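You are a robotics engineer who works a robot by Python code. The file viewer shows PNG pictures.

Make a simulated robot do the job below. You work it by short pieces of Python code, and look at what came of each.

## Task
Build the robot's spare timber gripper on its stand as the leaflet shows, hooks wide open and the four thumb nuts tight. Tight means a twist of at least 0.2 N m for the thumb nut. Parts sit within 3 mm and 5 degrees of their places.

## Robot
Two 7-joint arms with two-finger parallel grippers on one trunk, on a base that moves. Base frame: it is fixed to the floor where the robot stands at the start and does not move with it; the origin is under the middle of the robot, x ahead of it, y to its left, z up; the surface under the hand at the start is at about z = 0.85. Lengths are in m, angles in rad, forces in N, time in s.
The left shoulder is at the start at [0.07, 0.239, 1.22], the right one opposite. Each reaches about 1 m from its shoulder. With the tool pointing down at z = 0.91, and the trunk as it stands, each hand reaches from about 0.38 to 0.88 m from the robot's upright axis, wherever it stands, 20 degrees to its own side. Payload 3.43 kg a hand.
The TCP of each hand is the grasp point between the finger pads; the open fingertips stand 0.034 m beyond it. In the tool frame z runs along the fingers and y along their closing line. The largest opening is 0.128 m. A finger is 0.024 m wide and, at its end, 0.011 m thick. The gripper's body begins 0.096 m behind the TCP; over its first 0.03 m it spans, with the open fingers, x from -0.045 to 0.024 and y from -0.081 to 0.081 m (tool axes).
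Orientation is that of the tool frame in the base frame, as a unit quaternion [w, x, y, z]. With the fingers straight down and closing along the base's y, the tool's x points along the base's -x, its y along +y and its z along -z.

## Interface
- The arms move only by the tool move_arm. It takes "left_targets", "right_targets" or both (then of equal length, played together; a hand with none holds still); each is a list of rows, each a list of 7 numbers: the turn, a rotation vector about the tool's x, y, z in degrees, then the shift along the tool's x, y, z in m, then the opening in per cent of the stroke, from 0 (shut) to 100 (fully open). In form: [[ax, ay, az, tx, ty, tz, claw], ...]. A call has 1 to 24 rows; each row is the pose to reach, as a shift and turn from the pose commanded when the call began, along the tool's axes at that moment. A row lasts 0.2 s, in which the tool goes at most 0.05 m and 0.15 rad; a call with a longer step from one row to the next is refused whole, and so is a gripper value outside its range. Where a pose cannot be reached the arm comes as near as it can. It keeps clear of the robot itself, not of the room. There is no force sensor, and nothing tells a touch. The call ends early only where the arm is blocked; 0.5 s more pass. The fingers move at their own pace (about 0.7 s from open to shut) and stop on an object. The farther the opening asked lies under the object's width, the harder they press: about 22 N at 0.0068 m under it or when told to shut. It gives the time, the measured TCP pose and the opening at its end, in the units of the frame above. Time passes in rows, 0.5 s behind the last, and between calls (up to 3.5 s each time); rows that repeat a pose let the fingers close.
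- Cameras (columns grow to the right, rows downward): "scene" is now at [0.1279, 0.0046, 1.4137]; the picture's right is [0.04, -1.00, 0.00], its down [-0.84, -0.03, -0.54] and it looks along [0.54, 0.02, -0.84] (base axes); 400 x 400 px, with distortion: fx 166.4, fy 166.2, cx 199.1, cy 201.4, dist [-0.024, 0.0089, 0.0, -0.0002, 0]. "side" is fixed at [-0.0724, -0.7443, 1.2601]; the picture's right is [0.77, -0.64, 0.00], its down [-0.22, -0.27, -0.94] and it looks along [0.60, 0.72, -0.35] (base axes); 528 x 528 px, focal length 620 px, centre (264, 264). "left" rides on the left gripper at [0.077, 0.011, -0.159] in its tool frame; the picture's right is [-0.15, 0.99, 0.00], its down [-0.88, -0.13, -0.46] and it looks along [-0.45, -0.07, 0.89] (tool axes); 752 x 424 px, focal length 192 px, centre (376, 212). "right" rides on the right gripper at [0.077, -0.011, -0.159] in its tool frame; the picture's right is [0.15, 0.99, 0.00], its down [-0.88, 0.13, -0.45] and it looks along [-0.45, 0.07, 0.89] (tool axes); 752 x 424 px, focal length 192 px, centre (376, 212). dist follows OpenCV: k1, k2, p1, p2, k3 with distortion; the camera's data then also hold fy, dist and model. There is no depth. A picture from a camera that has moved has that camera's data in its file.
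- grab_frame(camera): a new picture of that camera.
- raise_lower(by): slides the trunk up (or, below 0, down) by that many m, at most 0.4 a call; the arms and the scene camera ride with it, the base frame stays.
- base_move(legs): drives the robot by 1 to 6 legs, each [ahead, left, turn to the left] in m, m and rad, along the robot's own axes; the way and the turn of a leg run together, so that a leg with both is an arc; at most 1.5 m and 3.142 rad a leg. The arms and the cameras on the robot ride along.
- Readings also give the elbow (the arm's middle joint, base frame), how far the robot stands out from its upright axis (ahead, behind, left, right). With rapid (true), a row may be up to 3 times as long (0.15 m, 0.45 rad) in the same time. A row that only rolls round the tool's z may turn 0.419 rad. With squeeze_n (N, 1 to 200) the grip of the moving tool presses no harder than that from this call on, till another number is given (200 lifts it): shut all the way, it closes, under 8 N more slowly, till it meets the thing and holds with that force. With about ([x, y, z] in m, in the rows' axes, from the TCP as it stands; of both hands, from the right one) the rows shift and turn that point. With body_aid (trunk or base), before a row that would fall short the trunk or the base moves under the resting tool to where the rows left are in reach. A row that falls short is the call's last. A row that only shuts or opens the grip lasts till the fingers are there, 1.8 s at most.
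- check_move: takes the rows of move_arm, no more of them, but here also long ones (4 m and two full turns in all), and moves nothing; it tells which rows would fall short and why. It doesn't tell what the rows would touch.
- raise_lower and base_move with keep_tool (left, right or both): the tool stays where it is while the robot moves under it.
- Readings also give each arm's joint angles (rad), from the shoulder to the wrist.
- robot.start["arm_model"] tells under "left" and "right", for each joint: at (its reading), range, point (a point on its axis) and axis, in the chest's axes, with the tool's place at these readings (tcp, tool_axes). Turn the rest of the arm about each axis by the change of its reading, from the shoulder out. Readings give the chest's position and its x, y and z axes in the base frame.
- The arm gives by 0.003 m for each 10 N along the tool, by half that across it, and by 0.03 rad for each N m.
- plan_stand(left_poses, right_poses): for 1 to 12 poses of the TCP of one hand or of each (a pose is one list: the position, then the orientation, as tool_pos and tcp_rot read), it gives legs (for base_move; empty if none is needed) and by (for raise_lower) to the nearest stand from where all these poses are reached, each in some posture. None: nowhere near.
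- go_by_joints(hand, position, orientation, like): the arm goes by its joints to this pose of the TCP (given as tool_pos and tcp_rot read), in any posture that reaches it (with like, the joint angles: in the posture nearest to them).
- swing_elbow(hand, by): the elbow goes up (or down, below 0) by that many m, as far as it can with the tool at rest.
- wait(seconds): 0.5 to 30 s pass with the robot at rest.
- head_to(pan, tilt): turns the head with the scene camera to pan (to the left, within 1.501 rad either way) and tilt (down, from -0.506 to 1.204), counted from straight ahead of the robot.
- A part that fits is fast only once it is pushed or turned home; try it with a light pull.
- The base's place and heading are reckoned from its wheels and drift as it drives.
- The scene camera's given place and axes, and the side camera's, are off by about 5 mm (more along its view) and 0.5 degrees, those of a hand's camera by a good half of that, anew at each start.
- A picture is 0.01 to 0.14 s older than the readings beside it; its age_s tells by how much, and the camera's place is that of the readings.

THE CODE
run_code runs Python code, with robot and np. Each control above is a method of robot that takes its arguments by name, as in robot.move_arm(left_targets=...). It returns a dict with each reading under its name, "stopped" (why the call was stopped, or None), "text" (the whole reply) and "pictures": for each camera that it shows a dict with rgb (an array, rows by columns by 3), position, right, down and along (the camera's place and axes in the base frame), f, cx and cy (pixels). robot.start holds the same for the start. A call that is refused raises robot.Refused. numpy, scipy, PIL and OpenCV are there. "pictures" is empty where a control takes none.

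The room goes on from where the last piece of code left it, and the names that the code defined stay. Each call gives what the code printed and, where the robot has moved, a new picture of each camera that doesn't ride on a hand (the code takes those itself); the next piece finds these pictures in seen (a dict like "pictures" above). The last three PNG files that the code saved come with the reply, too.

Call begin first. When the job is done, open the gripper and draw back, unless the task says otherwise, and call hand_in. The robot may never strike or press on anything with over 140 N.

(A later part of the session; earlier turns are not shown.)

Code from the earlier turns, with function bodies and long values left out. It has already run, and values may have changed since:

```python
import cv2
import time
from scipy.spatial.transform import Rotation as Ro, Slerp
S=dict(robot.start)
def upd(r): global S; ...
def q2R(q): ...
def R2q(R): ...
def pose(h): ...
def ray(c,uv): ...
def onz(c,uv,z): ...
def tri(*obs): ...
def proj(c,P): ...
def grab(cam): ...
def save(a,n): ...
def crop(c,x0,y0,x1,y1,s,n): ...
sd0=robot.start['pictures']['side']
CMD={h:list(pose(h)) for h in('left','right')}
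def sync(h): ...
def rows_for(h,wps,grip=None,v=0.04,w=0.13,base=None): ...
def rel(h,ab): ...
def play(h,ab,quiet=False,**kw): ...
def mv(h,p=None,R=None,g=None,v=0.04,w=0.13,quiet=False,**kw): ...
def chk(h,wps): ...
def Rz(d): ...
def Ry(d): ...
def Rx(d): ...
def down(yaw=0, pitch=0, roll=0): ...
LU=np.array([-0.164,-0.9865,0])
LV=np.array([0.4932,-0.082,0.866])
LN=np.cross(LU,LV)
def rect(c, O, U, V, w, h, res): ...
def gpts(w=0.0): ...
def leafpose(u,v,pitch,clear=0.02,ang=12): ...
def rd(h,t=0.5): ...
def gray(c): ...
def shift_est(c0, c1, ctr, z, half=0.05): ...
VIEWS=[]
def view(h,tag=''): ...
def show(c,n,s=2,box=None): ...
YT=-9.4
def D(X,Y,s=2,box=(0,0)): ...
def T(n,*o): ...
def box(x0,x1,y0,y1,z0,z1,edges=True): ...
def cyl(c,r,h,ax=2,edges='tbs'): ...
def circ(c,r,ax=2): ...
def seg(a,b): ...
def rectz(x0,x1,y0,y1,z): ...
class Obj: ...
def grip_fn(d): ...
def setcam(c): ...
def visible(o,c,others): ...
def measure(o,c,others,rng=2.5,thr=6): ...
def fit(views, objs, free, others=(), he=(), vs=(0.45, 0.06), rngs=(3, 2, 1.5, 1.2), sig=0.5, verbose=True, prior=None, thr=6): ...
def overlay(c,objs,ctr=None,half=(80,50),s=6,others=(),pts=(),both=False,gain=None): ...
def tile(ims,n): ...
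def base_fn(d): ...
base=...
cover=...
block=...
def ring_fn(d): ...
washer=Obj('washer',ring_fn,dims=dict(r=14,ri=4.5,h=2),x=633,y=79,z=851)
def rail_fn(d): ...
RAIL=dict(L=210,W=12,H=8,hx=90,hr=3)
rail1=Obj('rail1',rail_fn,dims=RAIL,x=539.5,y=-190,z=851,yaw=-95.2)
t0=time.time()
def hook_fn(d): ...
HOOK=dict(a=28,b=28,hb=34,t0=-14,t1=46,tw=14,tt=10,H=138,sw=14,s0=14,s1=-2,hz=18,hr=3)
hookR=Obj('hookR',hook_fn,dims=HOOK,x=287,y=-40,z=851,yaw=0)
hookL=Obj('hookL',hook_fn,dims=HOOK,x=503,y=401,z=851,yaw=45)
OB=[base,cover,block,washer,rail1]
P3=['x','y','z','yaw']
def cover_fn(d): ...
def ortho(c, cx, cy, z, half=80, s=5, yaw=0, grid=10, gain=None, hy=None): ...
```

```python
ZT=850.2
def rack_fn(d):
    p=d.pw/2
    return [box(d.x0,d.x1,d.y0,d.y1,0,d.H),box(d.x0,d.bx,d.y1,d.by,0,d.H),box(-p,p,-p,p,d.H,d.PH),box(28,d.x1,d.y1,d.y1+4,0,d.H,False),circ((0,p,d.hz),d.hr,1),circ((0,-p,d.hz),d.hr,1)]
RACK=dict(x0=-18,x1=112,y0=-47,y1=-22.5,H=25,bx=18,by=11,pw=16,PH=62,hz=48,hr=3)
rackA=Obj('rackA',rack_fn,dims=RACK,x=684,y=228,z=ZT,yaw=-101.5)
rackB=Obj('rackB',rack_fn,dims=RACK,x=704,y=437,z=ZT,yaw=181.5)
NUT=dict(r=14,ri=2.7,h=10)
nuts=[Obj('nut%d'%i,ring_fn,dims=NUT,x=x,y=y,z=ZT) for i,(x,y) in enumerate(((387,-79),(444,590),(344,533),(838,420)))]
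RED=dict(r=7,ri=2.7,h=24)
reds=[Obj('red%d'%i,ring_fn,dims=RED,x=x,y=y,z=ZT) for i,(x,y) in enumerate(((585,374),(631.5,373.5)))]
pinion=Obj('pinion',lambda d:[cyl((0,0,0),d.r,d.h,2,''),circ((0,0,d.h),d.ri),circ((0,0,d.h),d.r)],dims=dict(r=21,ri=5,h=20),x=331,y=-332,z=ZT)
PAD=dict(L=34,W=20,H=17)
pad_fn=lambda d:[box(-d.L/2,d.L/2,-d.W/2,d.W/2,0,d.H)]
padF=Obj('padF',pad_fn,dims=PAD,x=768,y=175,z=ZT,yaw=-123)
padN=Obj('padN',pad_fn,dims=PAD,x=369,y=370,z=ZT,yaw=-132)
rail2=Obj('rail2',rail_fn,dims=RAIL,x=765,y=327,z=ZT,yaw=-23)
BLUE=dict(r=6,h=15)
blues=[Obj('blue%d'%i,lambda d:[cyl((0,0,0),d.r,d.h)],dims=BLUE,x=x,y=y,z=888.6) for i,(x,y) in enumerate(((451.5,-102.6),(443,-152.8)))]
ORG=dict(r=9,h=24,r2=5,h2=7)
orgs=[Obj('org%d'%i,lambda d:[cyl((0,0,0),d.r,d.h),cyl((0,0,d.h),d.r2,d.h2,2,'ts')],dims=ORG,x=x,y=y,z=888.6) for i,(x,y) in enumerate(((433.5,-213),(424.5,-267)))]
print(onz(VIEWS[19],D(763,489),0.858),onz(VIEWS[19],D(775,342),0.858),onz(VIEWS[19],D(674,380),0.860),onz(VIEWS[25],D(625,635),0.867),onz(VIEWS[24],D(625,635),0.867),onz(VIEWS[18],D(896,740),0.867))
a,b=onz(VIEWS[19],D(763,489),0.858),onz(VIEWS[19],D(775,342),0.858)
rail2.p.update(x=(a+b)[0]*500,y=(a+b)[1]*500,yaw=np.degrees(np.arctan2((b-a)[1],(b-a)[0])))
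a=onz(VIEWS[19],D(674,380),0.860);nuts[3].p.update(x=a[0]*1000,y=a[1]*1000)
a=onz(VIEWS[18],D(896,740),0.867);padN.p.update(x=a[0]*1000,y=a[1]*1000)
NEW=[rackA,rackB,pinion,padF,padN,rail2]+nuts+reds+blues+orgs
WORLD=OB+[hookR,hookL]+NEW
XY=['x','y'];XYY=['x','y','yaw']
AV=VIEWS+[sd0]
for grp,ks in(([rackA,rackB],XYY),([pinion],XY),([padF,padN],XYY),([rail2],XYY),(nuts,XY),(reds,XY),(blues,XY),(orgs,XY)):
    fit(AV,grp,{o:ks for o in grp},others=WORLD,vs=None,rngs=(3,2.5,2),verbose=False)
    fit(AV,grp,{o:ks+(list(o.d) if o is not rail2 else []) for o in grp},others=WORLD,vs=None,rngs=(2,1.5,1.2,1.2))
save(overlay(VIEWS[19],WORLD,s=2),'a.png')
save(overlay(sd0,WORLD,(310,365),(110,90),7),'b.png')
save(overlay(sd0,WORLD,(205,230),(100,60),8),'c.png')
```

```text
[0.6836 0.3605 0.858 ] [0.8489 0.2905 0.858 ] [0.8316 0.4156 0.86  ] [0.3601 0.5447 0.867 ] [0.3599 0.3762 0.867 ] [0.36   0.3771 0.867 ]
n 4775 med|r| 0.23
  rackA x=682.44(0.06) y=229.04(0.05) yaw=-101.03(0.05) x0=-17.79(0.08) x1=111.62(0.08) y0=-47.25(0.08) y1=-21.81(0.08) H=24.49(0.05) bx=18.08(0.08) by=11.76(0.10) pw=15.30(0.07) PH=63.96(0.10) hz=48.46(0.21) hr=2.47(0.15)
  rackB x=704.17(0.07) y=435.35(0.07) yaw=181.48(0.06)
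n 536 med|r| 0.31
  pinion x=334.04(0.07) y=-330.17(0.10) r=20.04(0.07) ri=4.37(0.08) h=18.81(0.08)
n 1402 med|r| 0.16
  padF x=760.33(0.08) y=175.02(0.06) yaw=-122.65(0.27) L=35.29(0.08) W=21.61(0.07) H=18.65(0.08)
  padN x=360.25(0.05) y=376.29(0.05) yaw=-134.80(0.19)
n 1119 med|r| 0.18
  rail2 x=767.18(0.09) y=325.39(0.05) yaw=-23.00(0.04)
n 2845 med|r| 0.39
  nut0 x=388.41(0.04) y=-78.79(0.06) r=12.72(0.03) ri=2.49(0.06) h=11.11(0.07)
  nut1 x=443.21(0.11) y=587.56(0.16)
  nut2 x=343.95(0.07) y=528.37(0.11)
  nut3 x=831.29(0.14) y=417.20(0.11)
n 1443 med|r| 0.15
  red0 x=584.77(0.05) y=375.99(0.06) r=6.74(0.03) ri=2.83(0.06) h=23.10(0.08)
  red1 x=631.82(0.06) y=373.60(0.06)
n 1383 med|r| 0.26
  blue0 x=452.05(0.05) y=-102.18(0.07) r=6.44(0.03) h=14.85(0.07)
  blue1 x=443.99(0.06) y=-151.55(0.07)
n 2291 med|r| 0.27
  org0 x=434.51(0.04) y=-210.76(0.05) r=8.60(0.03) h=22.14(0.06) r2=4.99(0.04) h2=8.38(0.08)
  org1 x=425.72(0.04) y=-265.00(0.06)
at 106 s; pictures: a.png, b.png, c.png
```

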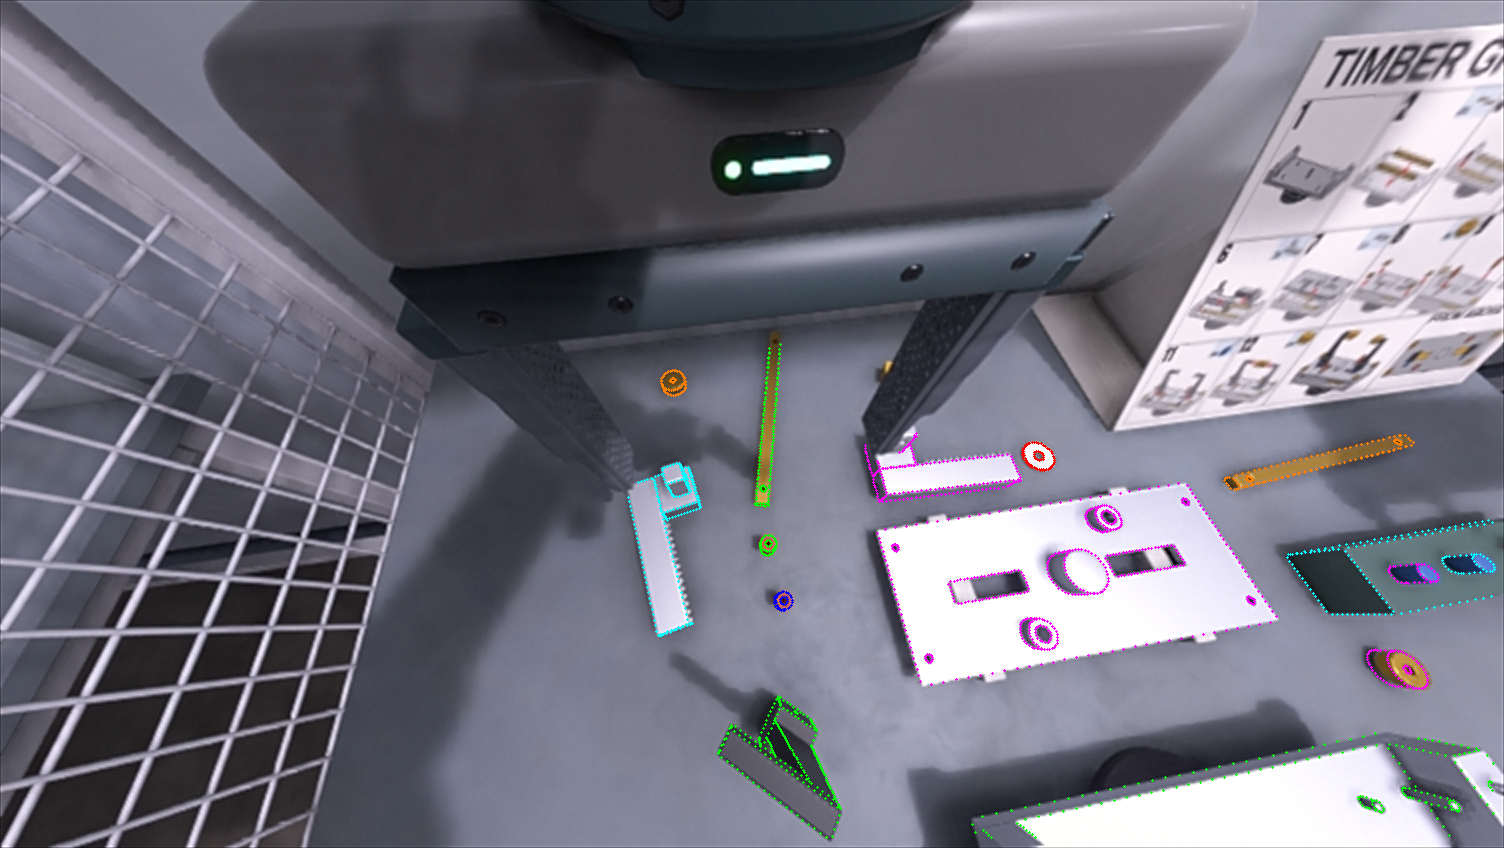

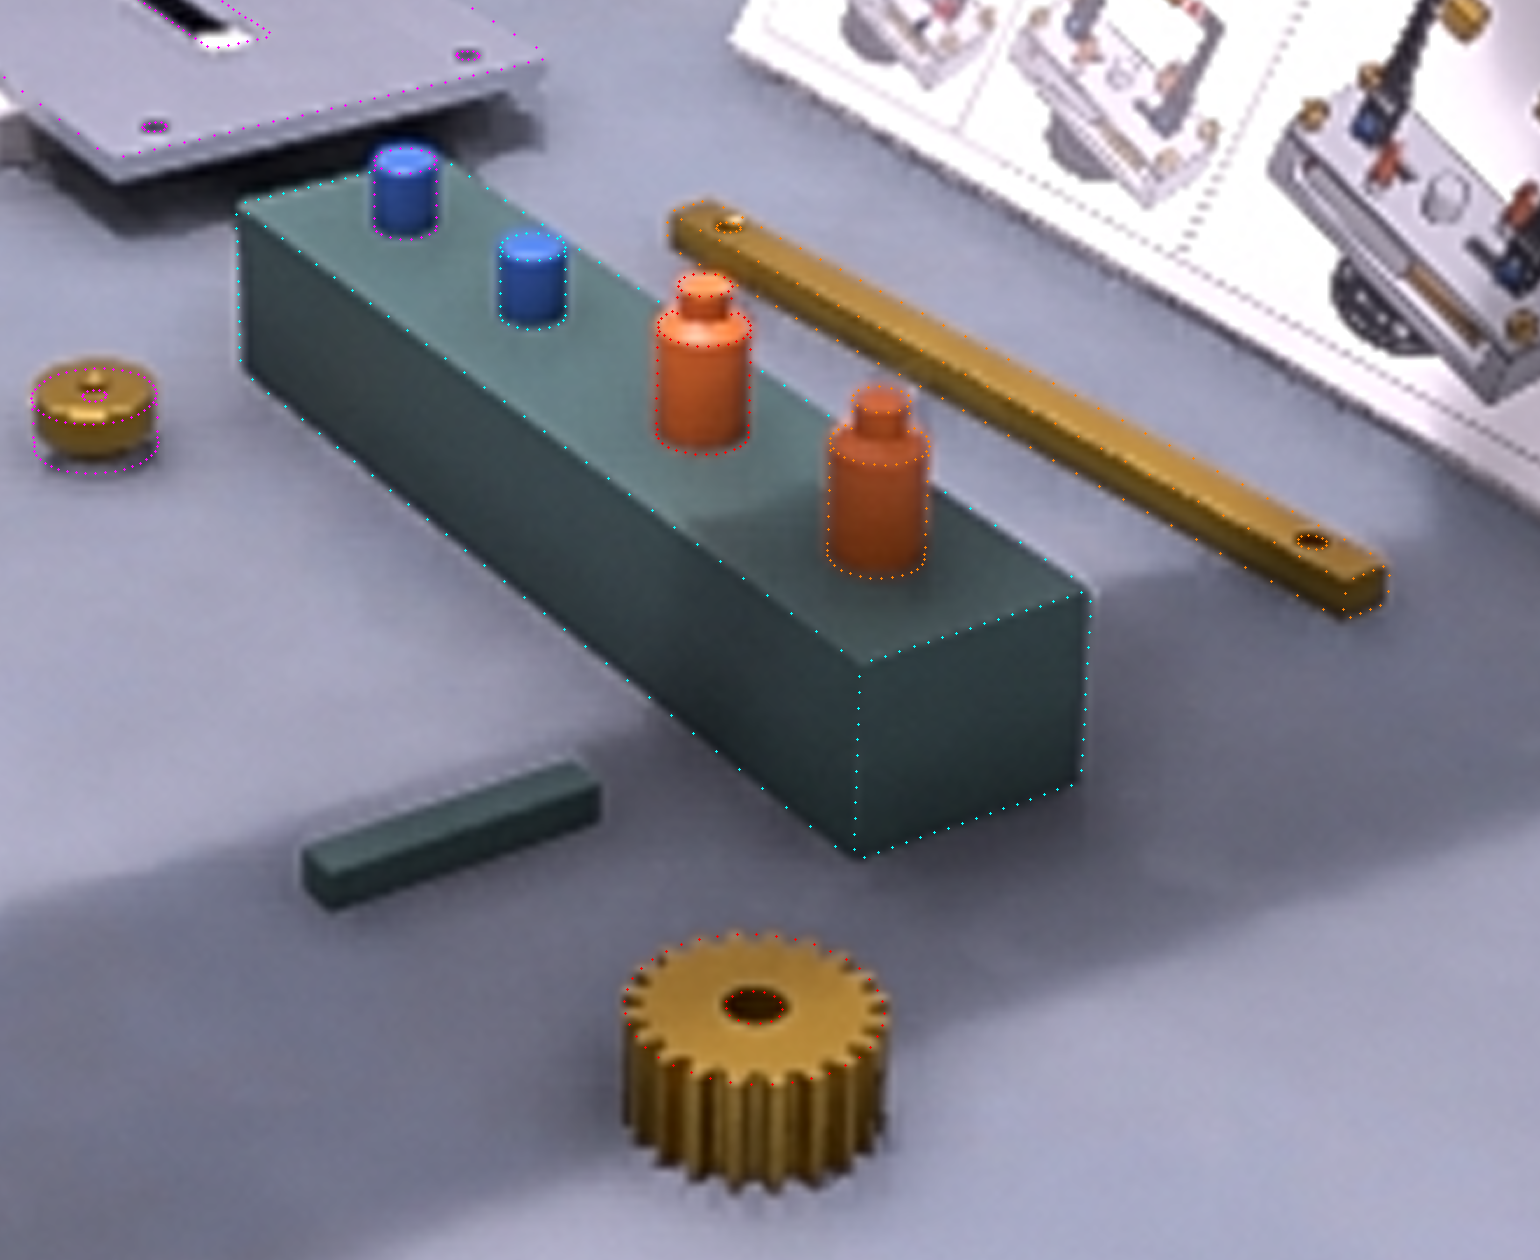

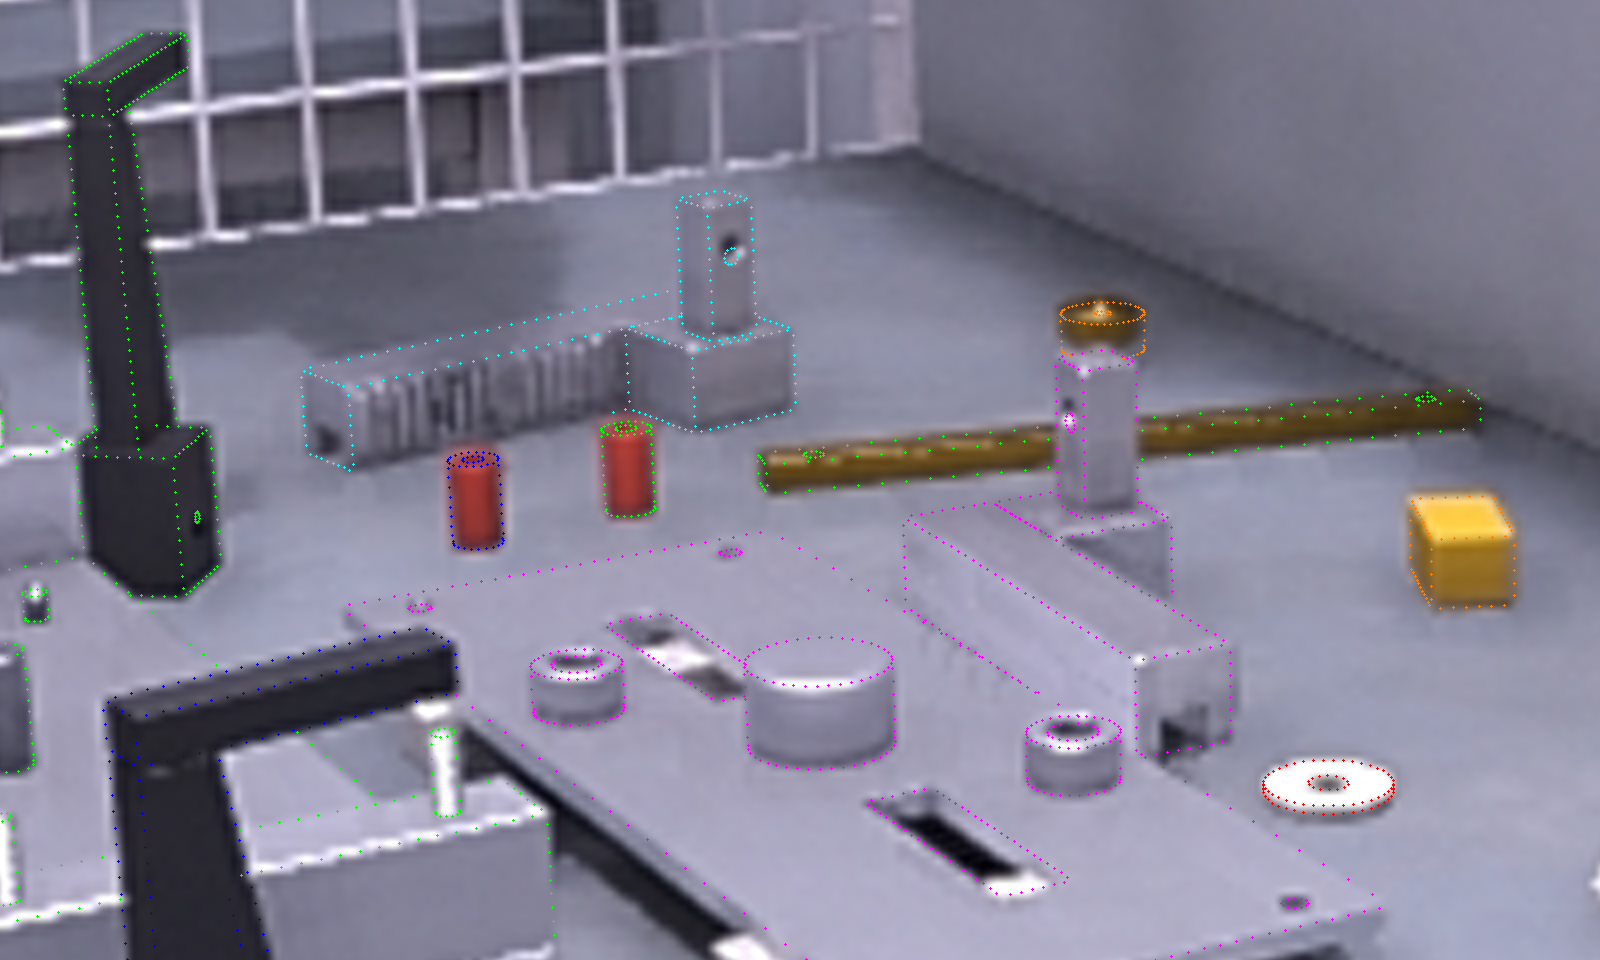

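```python
def nut_fn(d): return [cyl((0,0,d.h0),d.r,d.h-d.h0),circ((0,0,d.h),d.ri),cyl((0,0,0),7,d.h0,2,'')]
NUT.update(h0=4,h=13)
for n in nuts: n.fn=nut_fn;n.ns={}
fit(AV,nuts,{o:XY+list(NUT) for o in nuts},others=WORLD,vs=None,rngs=(2.5,2,1.5,1.2,1.2))
def side():
    c=grab('side');c['cx']=c['cy']=263.5;setcam(c);c['dv']=sd0['dv'].copy();setcam(c);return c
def fing_fn(d):
    w=d.w/2;P=[]
    for s in(-1,1): P+=[box(-12,12,s*w,s*(w+11),0,34)]
    return P
cr=view('right');setcam(cr);cl=view('left');setcam(cl)
FG={h:Obj('fing',fing_fn,h,dict(w=128)) for h in('left','right')}
sd=side()
fw=Obj('fw',fing_fn,'w',dict(w=128),x=cr['TP'][0]*1000,y=cr['TP'][1]*1000,z=cr['TP'][2]*1000);fw.R0=cr['TR']
save(overlay(sd,[fw],(345,170),(70,100),6,both=True),'a.png')
def ovp(c,o,**k):
    P=o.samples(c)[0];return overlay(c,[],pts=P,**k)
save(tile([ovp(c,FG[c['h']],ctr=(x,205),half=(40,35),s=10,gain=0.6) for c in(cr,cl) for x in(455,295)],2),'b.png')
```

```text
n 3081 med|r| 0.25
  nut0 x=388.48(0.03) y=-78.18(0.04) r=12.50(0.03) ri=2.60(0.05) h=12.51(0.06) h0=4.35(0.09)
  nut1 x=443.30(0.12) y=587.38(0.14)
  nut2 x=343.79(0.06) y=526.00(0.11)
  nut3 x=830.00(0.12) y=416.84(0.10)
at 106 s; pictures: a.png, b.png
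```

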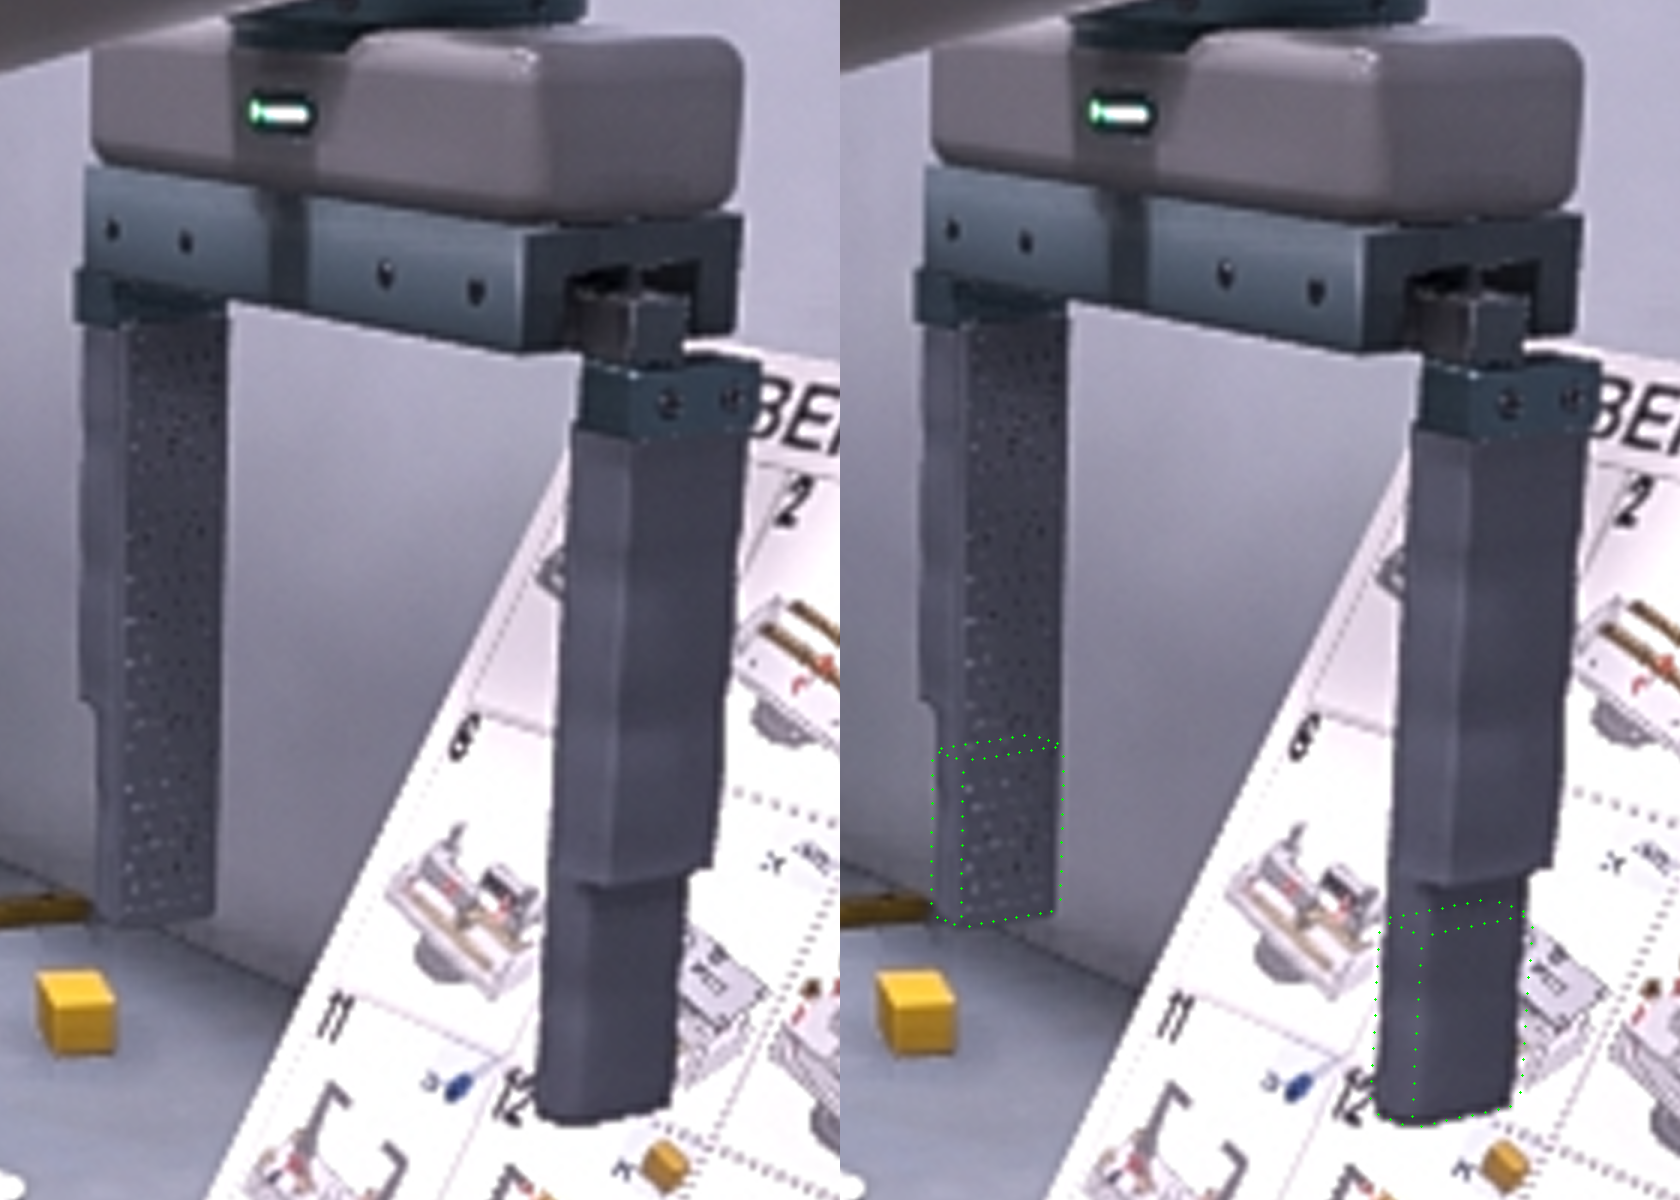

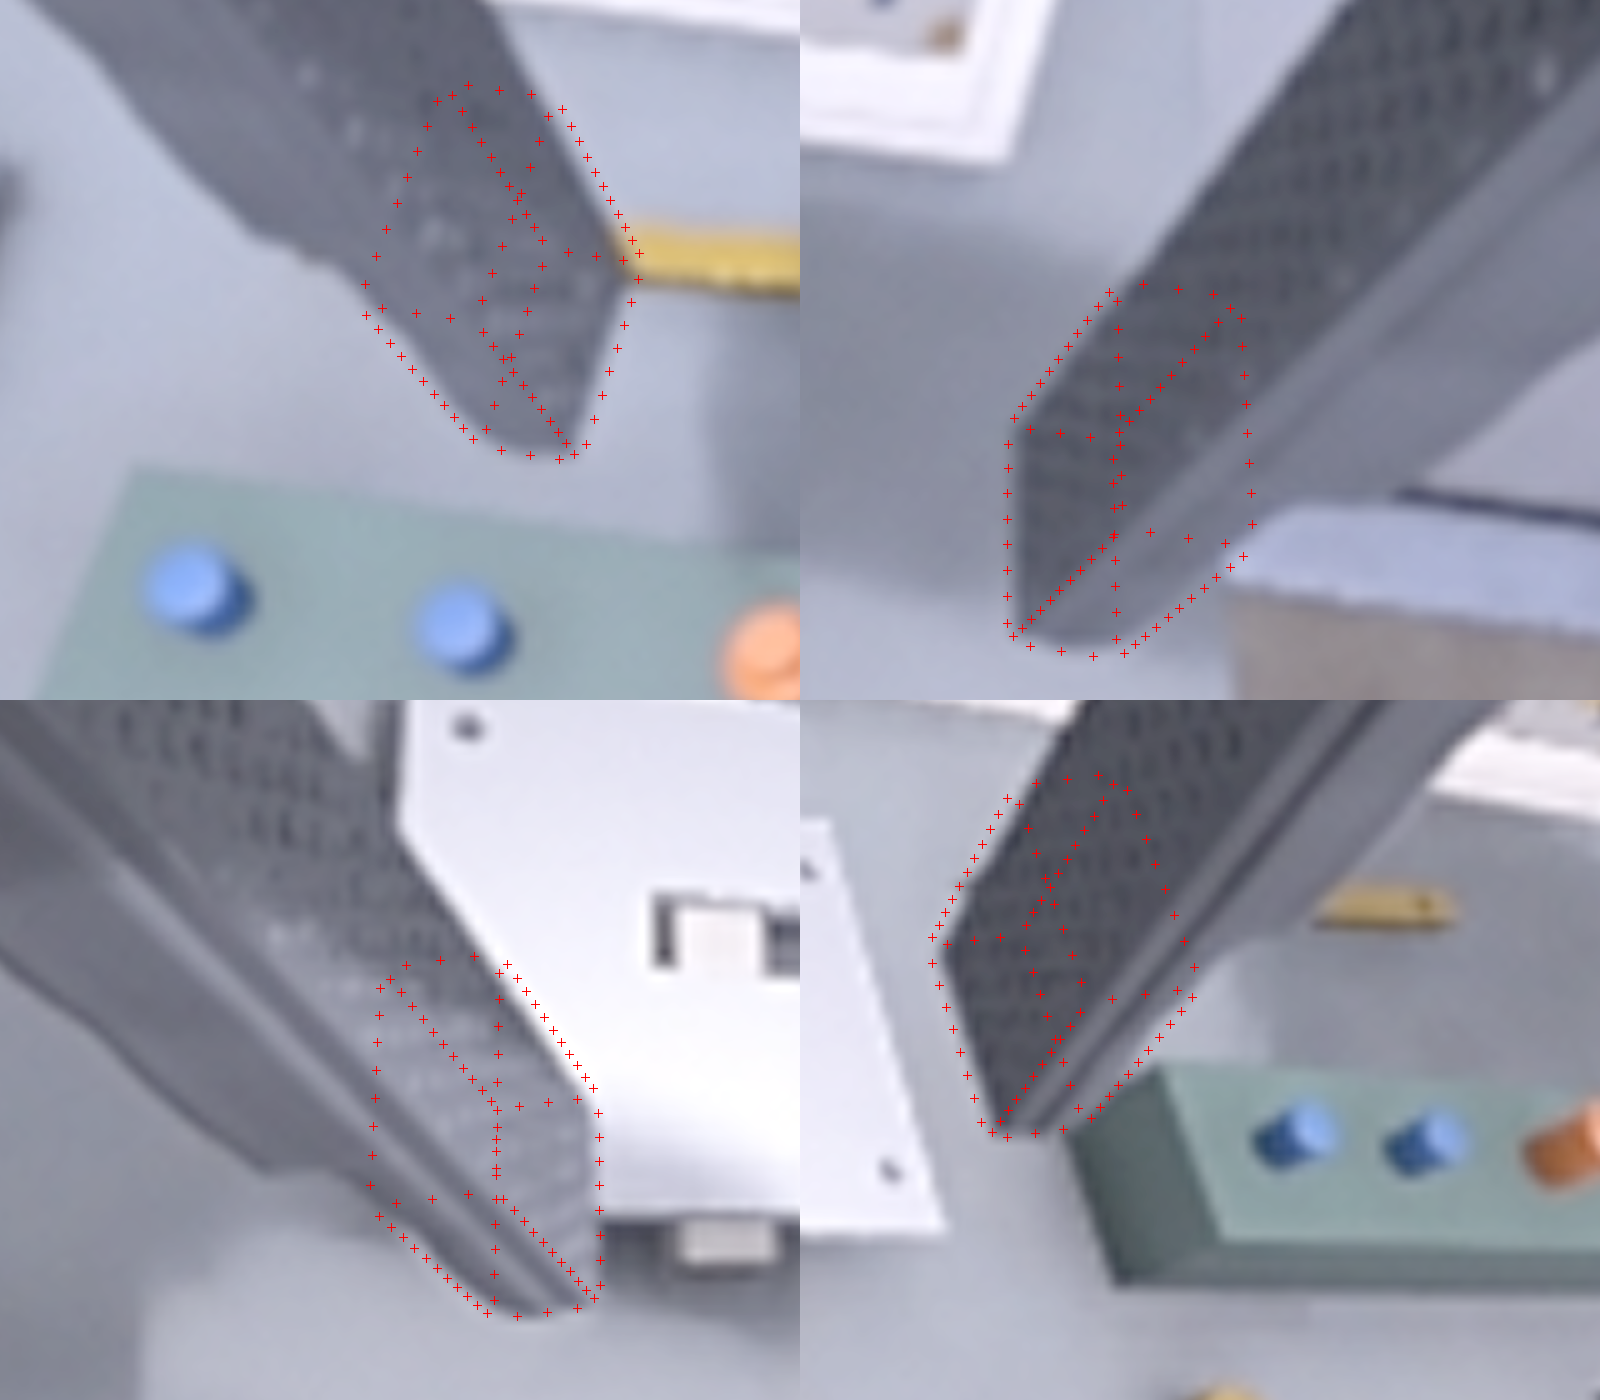

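```python
src2=r'''
def sdist(o,P):
    Q=o.L(P);d=np.full(len(Q),1e9)
    for pr in o.prims():
        if pr[0]=='box':
            lo=np.minimum(pr[1],pr[2]);hi=np.maximum(pr[1],pr[2]);e=np.maximum(lo-Q,Q-hi)
        elif pr[0]=='cyl':
            _,cc,r,h,ax,_=pr;q=Q-cc;e=np.stack([np.hypot(q[:,(ax+1)%3],q[:,(ax+2)%3])-r,np.maximum(-q[:,ax],q[:,ax]-h)],1)
        else: continue
        d=np.minimum(d,np.linalg.norm(np.maximum(e,0),axis=1)+np.minimum(e.max(1),0))
    return d
def boxpts(x0,x1,y0,y1,z0,z1,st):
    ax=[np.linspace(a,b,max(2,int(abs(b-a)/st)+2)) for a,b in((x0,x1),(y0,y1),(z0,z1))]
    G=np.stack(np.meshgrid(*ax,indexing='ij'),-1);m=np.ones(G.shape[:3],bool);m[1:-1,1:-1,1:-1]=False
    return G[m]
def handpts(w):
    w=w/2;P=[]
    for s in(-1,1): P+=[boxpts(-12,12,s*w,s*(w+11),-6,34,3),boxpts(-12,12,s*w,s*(w+17),-96,-6,6)]
    P+=[boxpts(-45,26,-83,83,-165,-96,8),boxpts(62,105,-25,25,-190,-145,10),boxpts(-45,45,-45,45,-290,-165,15)]
    return np.vstack(P)/1000
def objpts(o,st=4):
    P=[]
    for pr in o.prims():
        if pr[0]=='box': P.append(boxpts(pr[1][0],pr[2][0],pr[1][1],pr[2][1],pr[1][2],pr[2][2],st))
        elif pr[0]=='cyl':
            _,cc,r,h,ax,_=pr;a=np.arange(16)*np.pi/8
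            for t in np.linspace(0,h,3): P.append(cc+t*np.eye(3)[ax]+r*(np.cos(a)[:,None]*np.eye(3)[(ax+1)%3]+np.sin(a)[:,None]*np.eye(3)[(ax+2)%3]))
    t,R=o.local();return t+np.vstack(P)/1000@R.T
def clearance(h,p,R,w=None,skip=(),held=True):
    P=handpts(S[h+'_grip_width']*1000 if w is None else w)
    if held:
        for o in WORLD:
            if o.frame==h: P=np.vstack([P,objpts(o)])
    P=p+P@R.T;out={}
    for o in WORLD:
        if o.frame=='w' and o not in skip:
            t=o.local()[0];near=np.linalg.norm(P-t,axis=1)<0.3
            if near.any(): out[o.name]=sdist(o,P[near]).min()
    out['table']=P[:,2].min()*1000-ZT
    return sorted([(round(float(v),1),k) for k,v in out.items()])
def pathclear(h,ab,w=None,skip=(),held=True):
    best={};pp,Rp=CMD[h]
    for p,R,g in ab:
        for f in(0.33,0.66,1.0):
            Ri=Rp@Ro.from_rotvec(Ro.from_matrix(Rp.T@R).as_rotvec()*f).as_matrix()
            for v,k in clearance(h,pp+(p-pp)*f,Ri,w,skip,held)[:3]: best[k]=min(best.get(k,1e9),v)
        pp,Rp=p,R
    return sorted([(v,k) for k,v in best.items()])[:3]
'''
open('collib.py','w').write(src2);exec(src2)
leaf=Obj('leaf',lambda d:[box(0,420,0,302,-8,0,False)],x=633.3,y=-11.2,z=851);leaf.R0=np.stack([LU,LV,LN],1);leaf.R0=Ro.from_matrix(leaf.R0).as_matrix()
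wall=Obj('wall',lambda d:[box(0,50,-250,250,0,600,False)],x=885,y=330,z=850,yaw=-9.2)
cage=Obj('cage',lambda d:[box(-500,500,0,50,0,800,False)],x=500,y=735,z=850,yaw=-9.2)
bar=Obj('bar',lambda d:[box(-25,25,-4,4,0,7)],x=345,y=-248,z=ZT,yaw=-9.2)
WORLD+=[leaf,wall,cage,bar]
fit(AV,[bar],{bar:XYY},others=WORLD,vs=None,rngs=(5,3,2))
print(onz(VIEWS[18],D(372,845),0.85),onz(VIEWS[18],D(465,400),0.85),onz(VIEWS[24],D(80,845),0.85),onz(VIEWS[24],D(400,822),0.85),onz(VIEWS[24],D(1450,640),0.85))
YA=base.p['yaw']
def A(x,y,z): return base.W((x,y,z))
for h,nm,p,y in(('left','rail2',(0.767,0.325,0.885),-23),('left','nut3',(0.83,0.417,0.888),-9),('left','far rail',A(0,34,35),YA),('left','far rail',A(0,34,35),YA+180),('left','near rail',A(0,-34,35),YA),('left','bump',A(-120,-34,45),YA),('left','nut1',(0.443,0.587,0.888),-9),('right','near rail',A(0,-34,35),YA),('right','bump',A(-120,-34,45),YA),('right','rackA',(0.65,0.2,0.89),-101),('right','red',(0.585,0.376,0.895),-60)):
    print(h,nm,chk(h,[(p,down(y))])['text'])
```

```text
n 824 med|r| 0.70
  bar x=344.69(0.15) y=-244.44(0.07) yaw=-9.77(0.24)
[0.4151 0.7586 0.85  ] [0.7824 0.7005 0.85  ] [0.3468 0.7672 0.85  ] [0.2923 0.5531 0.85  ] [ 0.1502 -0.2762  0.85  ]
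left rail2 left hand would fall short: row 1 (row 1: joint 1, 2 at its end (1 is at the shoulder); short by 0.11 m and 0.14 rad; another posture of the arm reaches the last pose; with body_aid the robot looks for a place from which the rows are in reach)
left nut3 left hand would fall short: row 1 (row 1: joint 1, 2 at its end (1 is at the shoulder); short by 0.148 m and 0.157 rad; no clear posture reaches the last pose from here; it does with the base 0.1 m ahead and 0.0 to the left; it does with the tool turned by [0.314, -0.419, 0.0] rad about the base axes; with body_aid the robot looks for a place from which the rows are in reach)
left far rail left hand would fall short: row 1 (row 1: joint 1, 2 at its end (1 is at the shoulder); short by 0.006 m and 0.035 rad; another posture of the arm reaches the last pose; with body_aid the robot looks for a place from which the rows are in reach)
left far rail left hand would fall short: row 1 (row 1: joint 2, 4, 7 at its end (1 is at the shoulder); short by 0.021 m and 0.192 rad; another posture of the arm reaches the last pose; with body_aid the robot looks for a place from which the rows are in reach)
left near rail left hand would fall short: row 1 (row 1: joint 4 at its end (1 is at the shoulder); short by 0.065 m and 0.541 rad; the last pose is in reach with the trunk moved by 0.15 m; with body_aid the robot looks for a place from which the rows are in reach)
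left bump left hand would fall short: row 1 (row 1: joint 4 at its end (1 is at the shoulder); short by 0.037 m and 0.367 rad; the last pose is in reach with the trunk moved by 0.15 m; with body_aid the robot looks for a place from which the rows are in reach)
left nut1 every row is in reach
right near rail every row is in reach
right bump right hand would fall short: row 1 (row 1: joint 2 at its end (1 is at the shoulder); short by 0.009 m and 0.017 rad; the last pose is in reach with the trunk moved by -0.2 m; with body_aid the robot looks for a place from which the rows are in reach)
right rackA every row is in reach
right red right hand would fall short: row 1 (row 1: joint 2 at its end (1 is at the shoulder); short by 0.1 m and 0.122 rad; no clear posture reaches the last pose from here; it does with the base 0.0 m ahead and 0.2 to the left; it does with the tool turned by [0.506, -0.14, 0.0] rad about the base axes; with body_aid the robot looks for a place from which the rows are in reach)
at 106 s; pictures: scene, side
```

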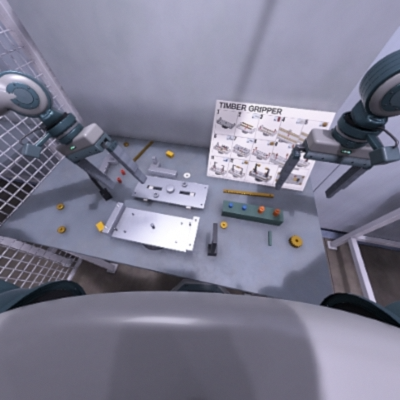

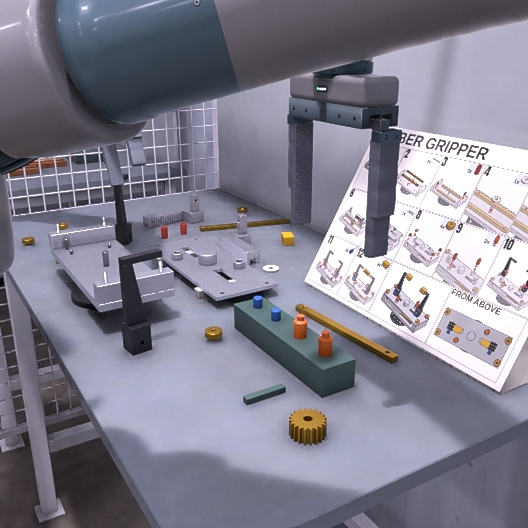

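```python
src3=r'''
from scipy.optimize import least_squares
AM=robot.start['arm_model']
def fk(h,q,chest=None):
    m=AM[h];R=np.eye(3);t=np.zeros(3);pts=[];axs=[]
    for i in range(7):
        a=np.array(m['axis'][i]);a/=np.linalg.norm(a);p=np.array(m['point'][i]);pts.append(R@p+t);axs.append(R@a)
        Ri=Ro.from_rotvec(a*(q[i]-m['at'][i])).as_matrix();t=R@(p-Ri@p)+t;R=R@Ri
    cp=np.array(S['chest position'] if chest is None else chest);CR=np.array(S['chest axes']).T
    return cp+CR@(R@np.array(m['tcp'])+t),CR@R@np.array(m['tool_axes']).T,cp+np.array(pts)@CR.T,np.array(axs)@CR.T
def ik(h,p,R,q0,chest=None,wq=0.01):
    lo,hi=np.array(AM[h]['range']).T;q0=np.clip(q0,lo+0.02,hi-0.02);q=q0.copy()
    for it in range(60):
        pp,RR,pts,axs=fk(h,q,chest);e=np.r_[p-pp,0.3*Ro.from_matrix(R@RR.T).as_rotvec()]
        if np.linalg.norm(e)<2e-4: break
        J=np.vstack([np.cross(axs,pp-pts).T,0.3*axs.T]);fr=np.ones(7)
        for _ in range(2):
            Jf=J*fr;dq=Jf.T@np.linalg.solve(Jf@Jf.T+1e-4*np.eye(6),e);fr[((q+dq<lo+0.02)&(q<lo+0.03))|((q+dq>hi-0.02)&(q>hi-0.03))]=0
        q=np.clip(q+dq*min(1,0.4/(np.abs(dq).max()+1e-9)),lo+0.02,hi-0.02)
    return q,np.linalg.norm(e)
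def margin(h,q):
    lo,hi=np.array(AM[h]['range']).T;return np.minimum(q-lo,hi-q)
def iks(h,p,R,n=40,chest=None,seed=0):
    rs=np.random.RandomState(seed);lo,hi=np.array(AM[h]['range']).T;out=[]
    for i in range(n):
        q,e=ik(h,np.array(p),R,rs.uniform(lo,hi),chest)
        if e<1e-3: out.append(q)
    return sorted(out,key=lambda q:-margin(h,q).min())
'''
open('kinlib.py','w').write(src3);exec(src3)
for h in('left','right'):
    p,R,pts,_=fk(h,S[h+'_joint angles']);print(p,pose(h)[0],pts[3],S[h+'_elbow'],S[h+'_joint angles'])
for nm,p,y in(('rail2',(0.767,0.325,0.885),-23),('stand',A(0,34,35),YA),('nut1',(0.443,0.587,0.888),-9)):
    print(nm)
    for q in iks('left',p,down(y),40)[:9]: print('  ',np.round(q,2),'elbow',np.round(fk('left',q)[2][3],2),'m %.2f'%margin('left',q).min())
```

```text
[0.4332 0.2459 1.0631] [0.4375 0.2488 1.0606] [0.2481 0.6045 1.3588] [0.2482, 0.6093, 1.3572] [-0.834, 2.059, 0.81, 2.251, 2.107, -0.993, 0.717]
[ 0.4138 -0.2836  1.0815] [ 0.4172 -0.2813  1.0809] [ 0.2865 -0.5974  1.3283] [0.2882, -0.5937, 1.3304] [2.049, 1.049, -1.838, 2.37, -1.302, 1.51, -1.693]
rail2
   [ 1.29  0.52 -1.25  0.95  1.28 -1.57 -0.01] elbow [0.44 0.42 1.13] m 0.44
   [ 1.24  0.5  -1.1   0.95  1.16 -1.64 -0.03] elbow [0.44 0.42 1.11] m 0.37
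   [ 1.21  0.49 -1.04  0.95  1.11 -1.66 -0.05] elbow [0.44 0.41 1.1 ] m 0.35
   [ 1.13  0.43 -0.79  0.95  0.9  -1.76 -0.11] elbow [0.44 0.4  1.08] m 0.25
   [ 1.7  -0.19  2.32  0.95  1.    1.1   2.17] elbow [0.49 0.18 1.26] m 0.22
   [ 1.13 -0.18  0.81  0.95  2.33  1.8   2.23] elbow [0.46 0.18 1.07] m 0.21
   [ 1.71 -0.17  2.36  0.95  0.95  1.08  2.18] elbow [0.49 0.19 1.26] m 0.20
   [ 1.18 -0.21  0.93  0.95 -0.93 -1.75 -0.95] elbow [0.47 0.17 1.08] m 0.19
   [ 1.08  0.38 -0.62  0.95  0.74 -1.82 -0.17] elbow [0.44 0.38 1.06] m 0.18
stand
   [ 2.11  0.44 -2.45  2.47  1.41 -0.81  0.13] elbow [0.42 0.4  1.41] m 0.05
   [ 1.03  0.67 -1.12  2.47  1.37 -1.95 -0.07] elbow [0.38 0.48 1.06] m 0.05
   [ 1.05  0.67 -1.15  2.47  1.37 -1.93 -0.06] elbow [0.38 0.48 1.06] m 0.05
   [ 0.99  0.65 -1.08  2.47  1.36 -1.98 -0.07] elbow [0.38 0.47 1.04] m 0.02
   [ 2.18  0.36 -2.55  2.47 -1.74  0.69 -2.98] elbow [0.42 0.37 1.44] m 0.02
   [ 2.17  0.37 -2.54  2.47 -1.74  0.7  -2.98] elbow [0.42 0.37 1.43] m 0.02
   [ 2.17  0.37 -2.54  2.47 -1.74  0.7  -2.98] elbow [0.42 0.37 1.43] m 0.02
   [ 2.17  0.37 -2.54  2.47 -1.74  0.7  -2.98] elbow [0.42 0.37 1.43] m 0.02
   [ 0.99  0.65 -1.08  2.47  1.36 -1.99 -0.08] elbow [0.38 0.47 1.04] m 0.02
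nut1
   [ 0.95  1.51 -1.2   1.83  1.47 -1.35  0.17] elbow [0.12 0.66 1.2 ] m 0.66
   [ 0.36  1.46 -0.54  1.83  1.43 -1.43  0.16] elbow [0.12 0.66 1.18] m 0.58
   [ 0.11  1.35 -0.18  1.83  1.35 -1.57  0.14] elbow [0.11 0.65 1.13] m 0.44
   [-0.66  2.17 -0.21  1.83  2.01 -0.6   0.02] elbow [0.24 0.59 1.39] m 0.39
   [ 1.46 -0.03  1.73  1.83  1.72  1.44  1.16] elbow [0.49 0.26 1.17] m 0.37
   [ 1.3  -0.04  1.57  1.83 -1.31 -1.63 -1.94] elbow [0.48 0.25 1.11] m 0.36
   [ 1.17 -0.03  1.43  1.83  1.93  1.78  1.25] elbow [0.47 0.25 1.06] m 0.23
   [ 1.17 -0.03  1.43  1.83  1.93  1.78  1.25] elbow [0.47 0.25 1.06] m 0.22
   [ 2.05  0.29  2.37  1.83 -1.99 -0.62 -1.85] elbow [0.44 0.38 1.39] m 0.19
at 106 s; pictures: none, as the robot has not moved
```

```python
mv('left',[0.55,0.33,1.17],down(YT))
q0=np.array(S['left_joint angles']);print(q0)
qt,e=ik('left',np.array([0.55,0.33,1.17]),down(YT),np.array([1.9,0.6,-1.9,1.9,1.4,-1.4,0.1]));print(qt,e,margin('left',qt))
for f in np.linspace(0,1,11):
    p,R,pts,_=fk('left',q0+(qt-q0)*f);print(np.round(p,3),np.round(R[:,2],2),'elbow',np.round(pts[3],3),'wrist',np.round(pts[5],3))
```

```text
left at [0.548  0.3299 1.1721] err mm [-2.  -0.1  2.1] deg [ 0. -0. -0.] w 0.1277
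[-0.677  2.314  0.81   1.855  2.101 -1.403  0.595]
[ 2.0985  0.941  -1.8068  1.8343  1.9178 -1.6804  0.7119] 0.00010314044665807532 [0.8685 1.3424 0.7588 0.679  0.9446 0.3267 2.29  ]
[0.543 0.329 1.175] [ 0.01  0.   -1.  ] elbow [0.279 0.538 1.45 ] wrist [0.542 0.329 1.411]
[0.514 0.433 1.204] [ 0.07  0.01 -1.  ] elbow [0.195 0.581 1.452] wrist [0.498 0.431 1.44 ]
[0.473 0.508 1.204] [ 0.11 -0.05 -0.99] elbow [0.124 0.617 1.421] wrist [0.448 0.519 1.438]
[0.441 0.549 1.177] [ 0.13 -0.15 -0.98] elbow [0.079 0.644 1.368] wrist [0.41  0.583 1.408]
[0.43  0.554 1.137] [ 0.14 -0.26 -0.95] elbow [0.066 0.661 1.306] wrist [0.397 0.617 1.362]
[0.441 0.529 1.101] [ 0.12 -0.37 -0.92] elbow [0.085 0.668 1.25 ] wrist [0.412 0.617 1.318]
[0.467 0.484 1.08 ] [ 0.07 -0.44 -0.9 ] elbow [0.129 0.664 1.213] wrist [0.449 0.587 1.292]
[0.496 0.429 1.08 ] [ 0.01 -0.44 -0.9 ] elbow [0.188 0.651 1.205] wrist [0.493 0.533 1.292]
[0.521 0.379 1.096] [-0.03 -0.36 -0.93] elbow [0.247 0.63  1.229] wrist [0.53  0.465 1.316]
[0.539 0.343 1.127] [-0.04 -0.21 -0.98] elbow [0.293 0.601 1.283] wrist [0.549 0.393 1.357]
[0.55 0.33 1.17] [-0.  0. -1.] elbow [0.313 0.566 1.358] wrist [0.55  0.33  1.406]
at 108 s; pictures: scene, side
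```

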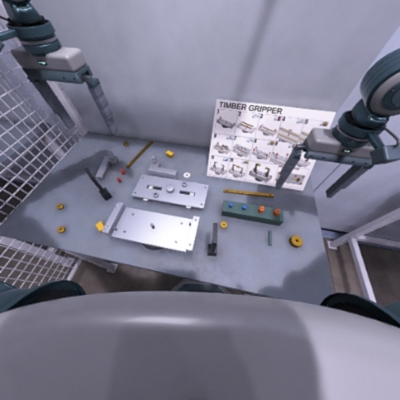

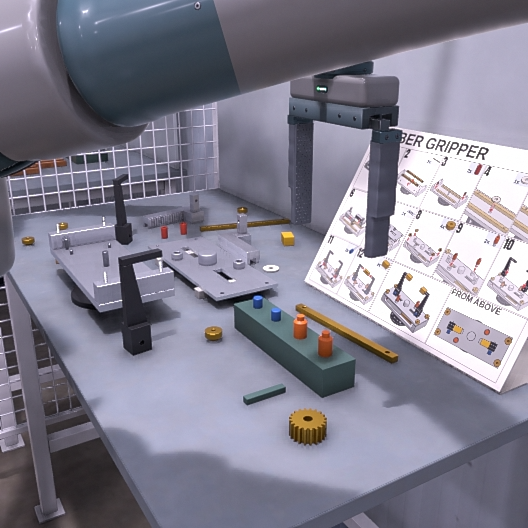

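```python
mv('left',[0.55,0.22,1.19],down(YT))
q0=np.array(S['left_joint angles'])
qt,e=ik('left',np.array([0.58,0.22,1.19]),down(YT),np.array([2.1,0.6,-1.9,1.9,1.6,-1.5,0.4]));print(q0,qt,e)
PP=np.array([np.r_[fk('left',q0+(qt-q0)*f)[0],fk('left',q0+(qt-q0)*f)[2][3]] for f in np.linspace(0,1,21)]);print(PP.min(0),PP.max(0))
assert PP[:,1].max()<0.55 and PP[:,2].min()>1.07
r=upd(robot.go_by_joints(hand='left',position=[0.58,0.22,1.19],orientation=R2q(down(YT)),like=[float(x) for x in qt]))
CMD['left']=[np.array([0.58,0.22,1.19]),down(YT)]
print(r['text'])
for nm,p,y in(('rail2',(0.767,0.325,0.885),-23),('far rail',A(0,34,35),YA),('bump',A(-120,-34,45),YA),('nut1',(0.443,0.587,0.888),-9)):
    print(nm,chk('left',[(p,down(y))])['text'])
```

```text
left at [0.5483 0.2208 1.1913] err mm [-1.7  0.8  1.3] deg [ 0.1  -0.12 -0.  ] w 0.1277
[-0.747  2.492  0.967  1.857  2.164 -1.382  0.791] [ 2.1276  0.6858 -1.8445  1.7334  2.0042 -1.5951  0.83  ] 7.227589253066613e-07
[0.4486 0.22   1.0923 0.0673 0.4761 1.1883] [0.58   0.5448 1.252  0.3718 0.6674 1.4874]
Traceback (most recent call last):
  File "code23", line 7, in <module>
    r=upd(robot.go_by_joints(hand='left',position=[0.58,0.22,1.19],orientation=R2q(down(YT)),like=[float(x) for x in qt]))
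          ~~~~~~~~~~~~~~~~~~^^^^^^^^^^^^^^^^^^^^^^^^^^^^^^^^^^^^^^^^^^^^^^^^^^^^^^^^^^^^^^^^^^^^^^^^^^^^^^^^^^^^^^^^^^^^^
Refused: it found no way there; nothing moved
at 110 s; pictures: scene, side
```

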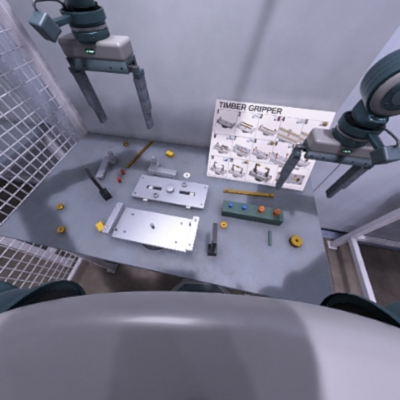

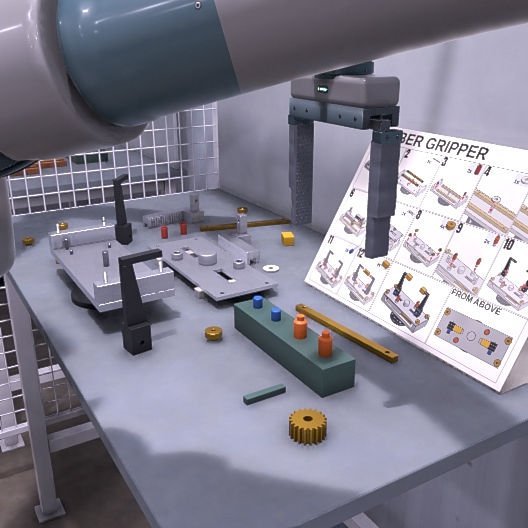

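```python
def gj(h,q,p=None,R=None):
    if p is None: p,R,_,_=fk(h,q)
    r=upd(robot.go_by_joints(hand=h,position=[float(x) for x in p],orientation=R2q(R),like=[float(x) for x in q]))
    CMD[h]=[np.array(p,float),R.copy()]
    print(h,np.round(pose(h)[0],3),S[h+'_joint angles'],'elbow',S[h+'_elbow'],'out',S['stands out'])
    return r
for f in(0.25,0.5,0.75):
    gj('left',q0+(qt-q0)*f)
gj('left',qt,np.array([0.58,0.22,1.19]),down(YT))
for nm,p,y in(('rail2',(0.767,0.325,0.885),-23),('far rail',A(0,34,35),YA),('bump',A(-120,-34,45),YA),('nut1',(0.443,0.587,0.888),-9)):
    print(nm,chk('left',[(p,down(y))])['text'])
```

```text
left [0.476 0.503 1.241] [-0.016, 2.033, 0.272, 1.833, 2.122, -1.45, 0.812] elbow [0.1046, 0.6191, 1.4223] out [0.524, 0.299, 0.702, 0.668]
left [0.469 0.513 1.12 ] [0.572, 1.618, -0.339, 1.808, 2.107, -1.463, 0.803] elbow [0.0921, 0.6686, 1.2484] out [0.519, 0.299, 0.737, 0.668]
left [0.548 0.328 1.102] [1.354, 1.14, -1.07, 1.791, 2.023, -1.555, 0.843] elbow [0.2729, 0.6149, 1.1994] out [0.613, 0.299, 0.698, 0.669]
left [0.581 0.221 1.19 ] [2.093, 0.698, -1.778, 1.747, 1.984, -1.635, 0.855] elbow [0.3805, 0.4871, 1.3937] out [0.635, 0.299, 0.568, 0.67]
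rail2 every row is in reach
far rail every row is in reach
bump left hand would fall short: row 1 (row 1: joint 4 at its end (1 is at the shoulder); short by 0.063 m and 0.279 rad; the last pose is in reach with the trunk moved by 0.15 m; with body_aid the robot looks for a place from which the rows are in reach)
nut1 every row is in reach
at 121 s; pictures: scene, side
```

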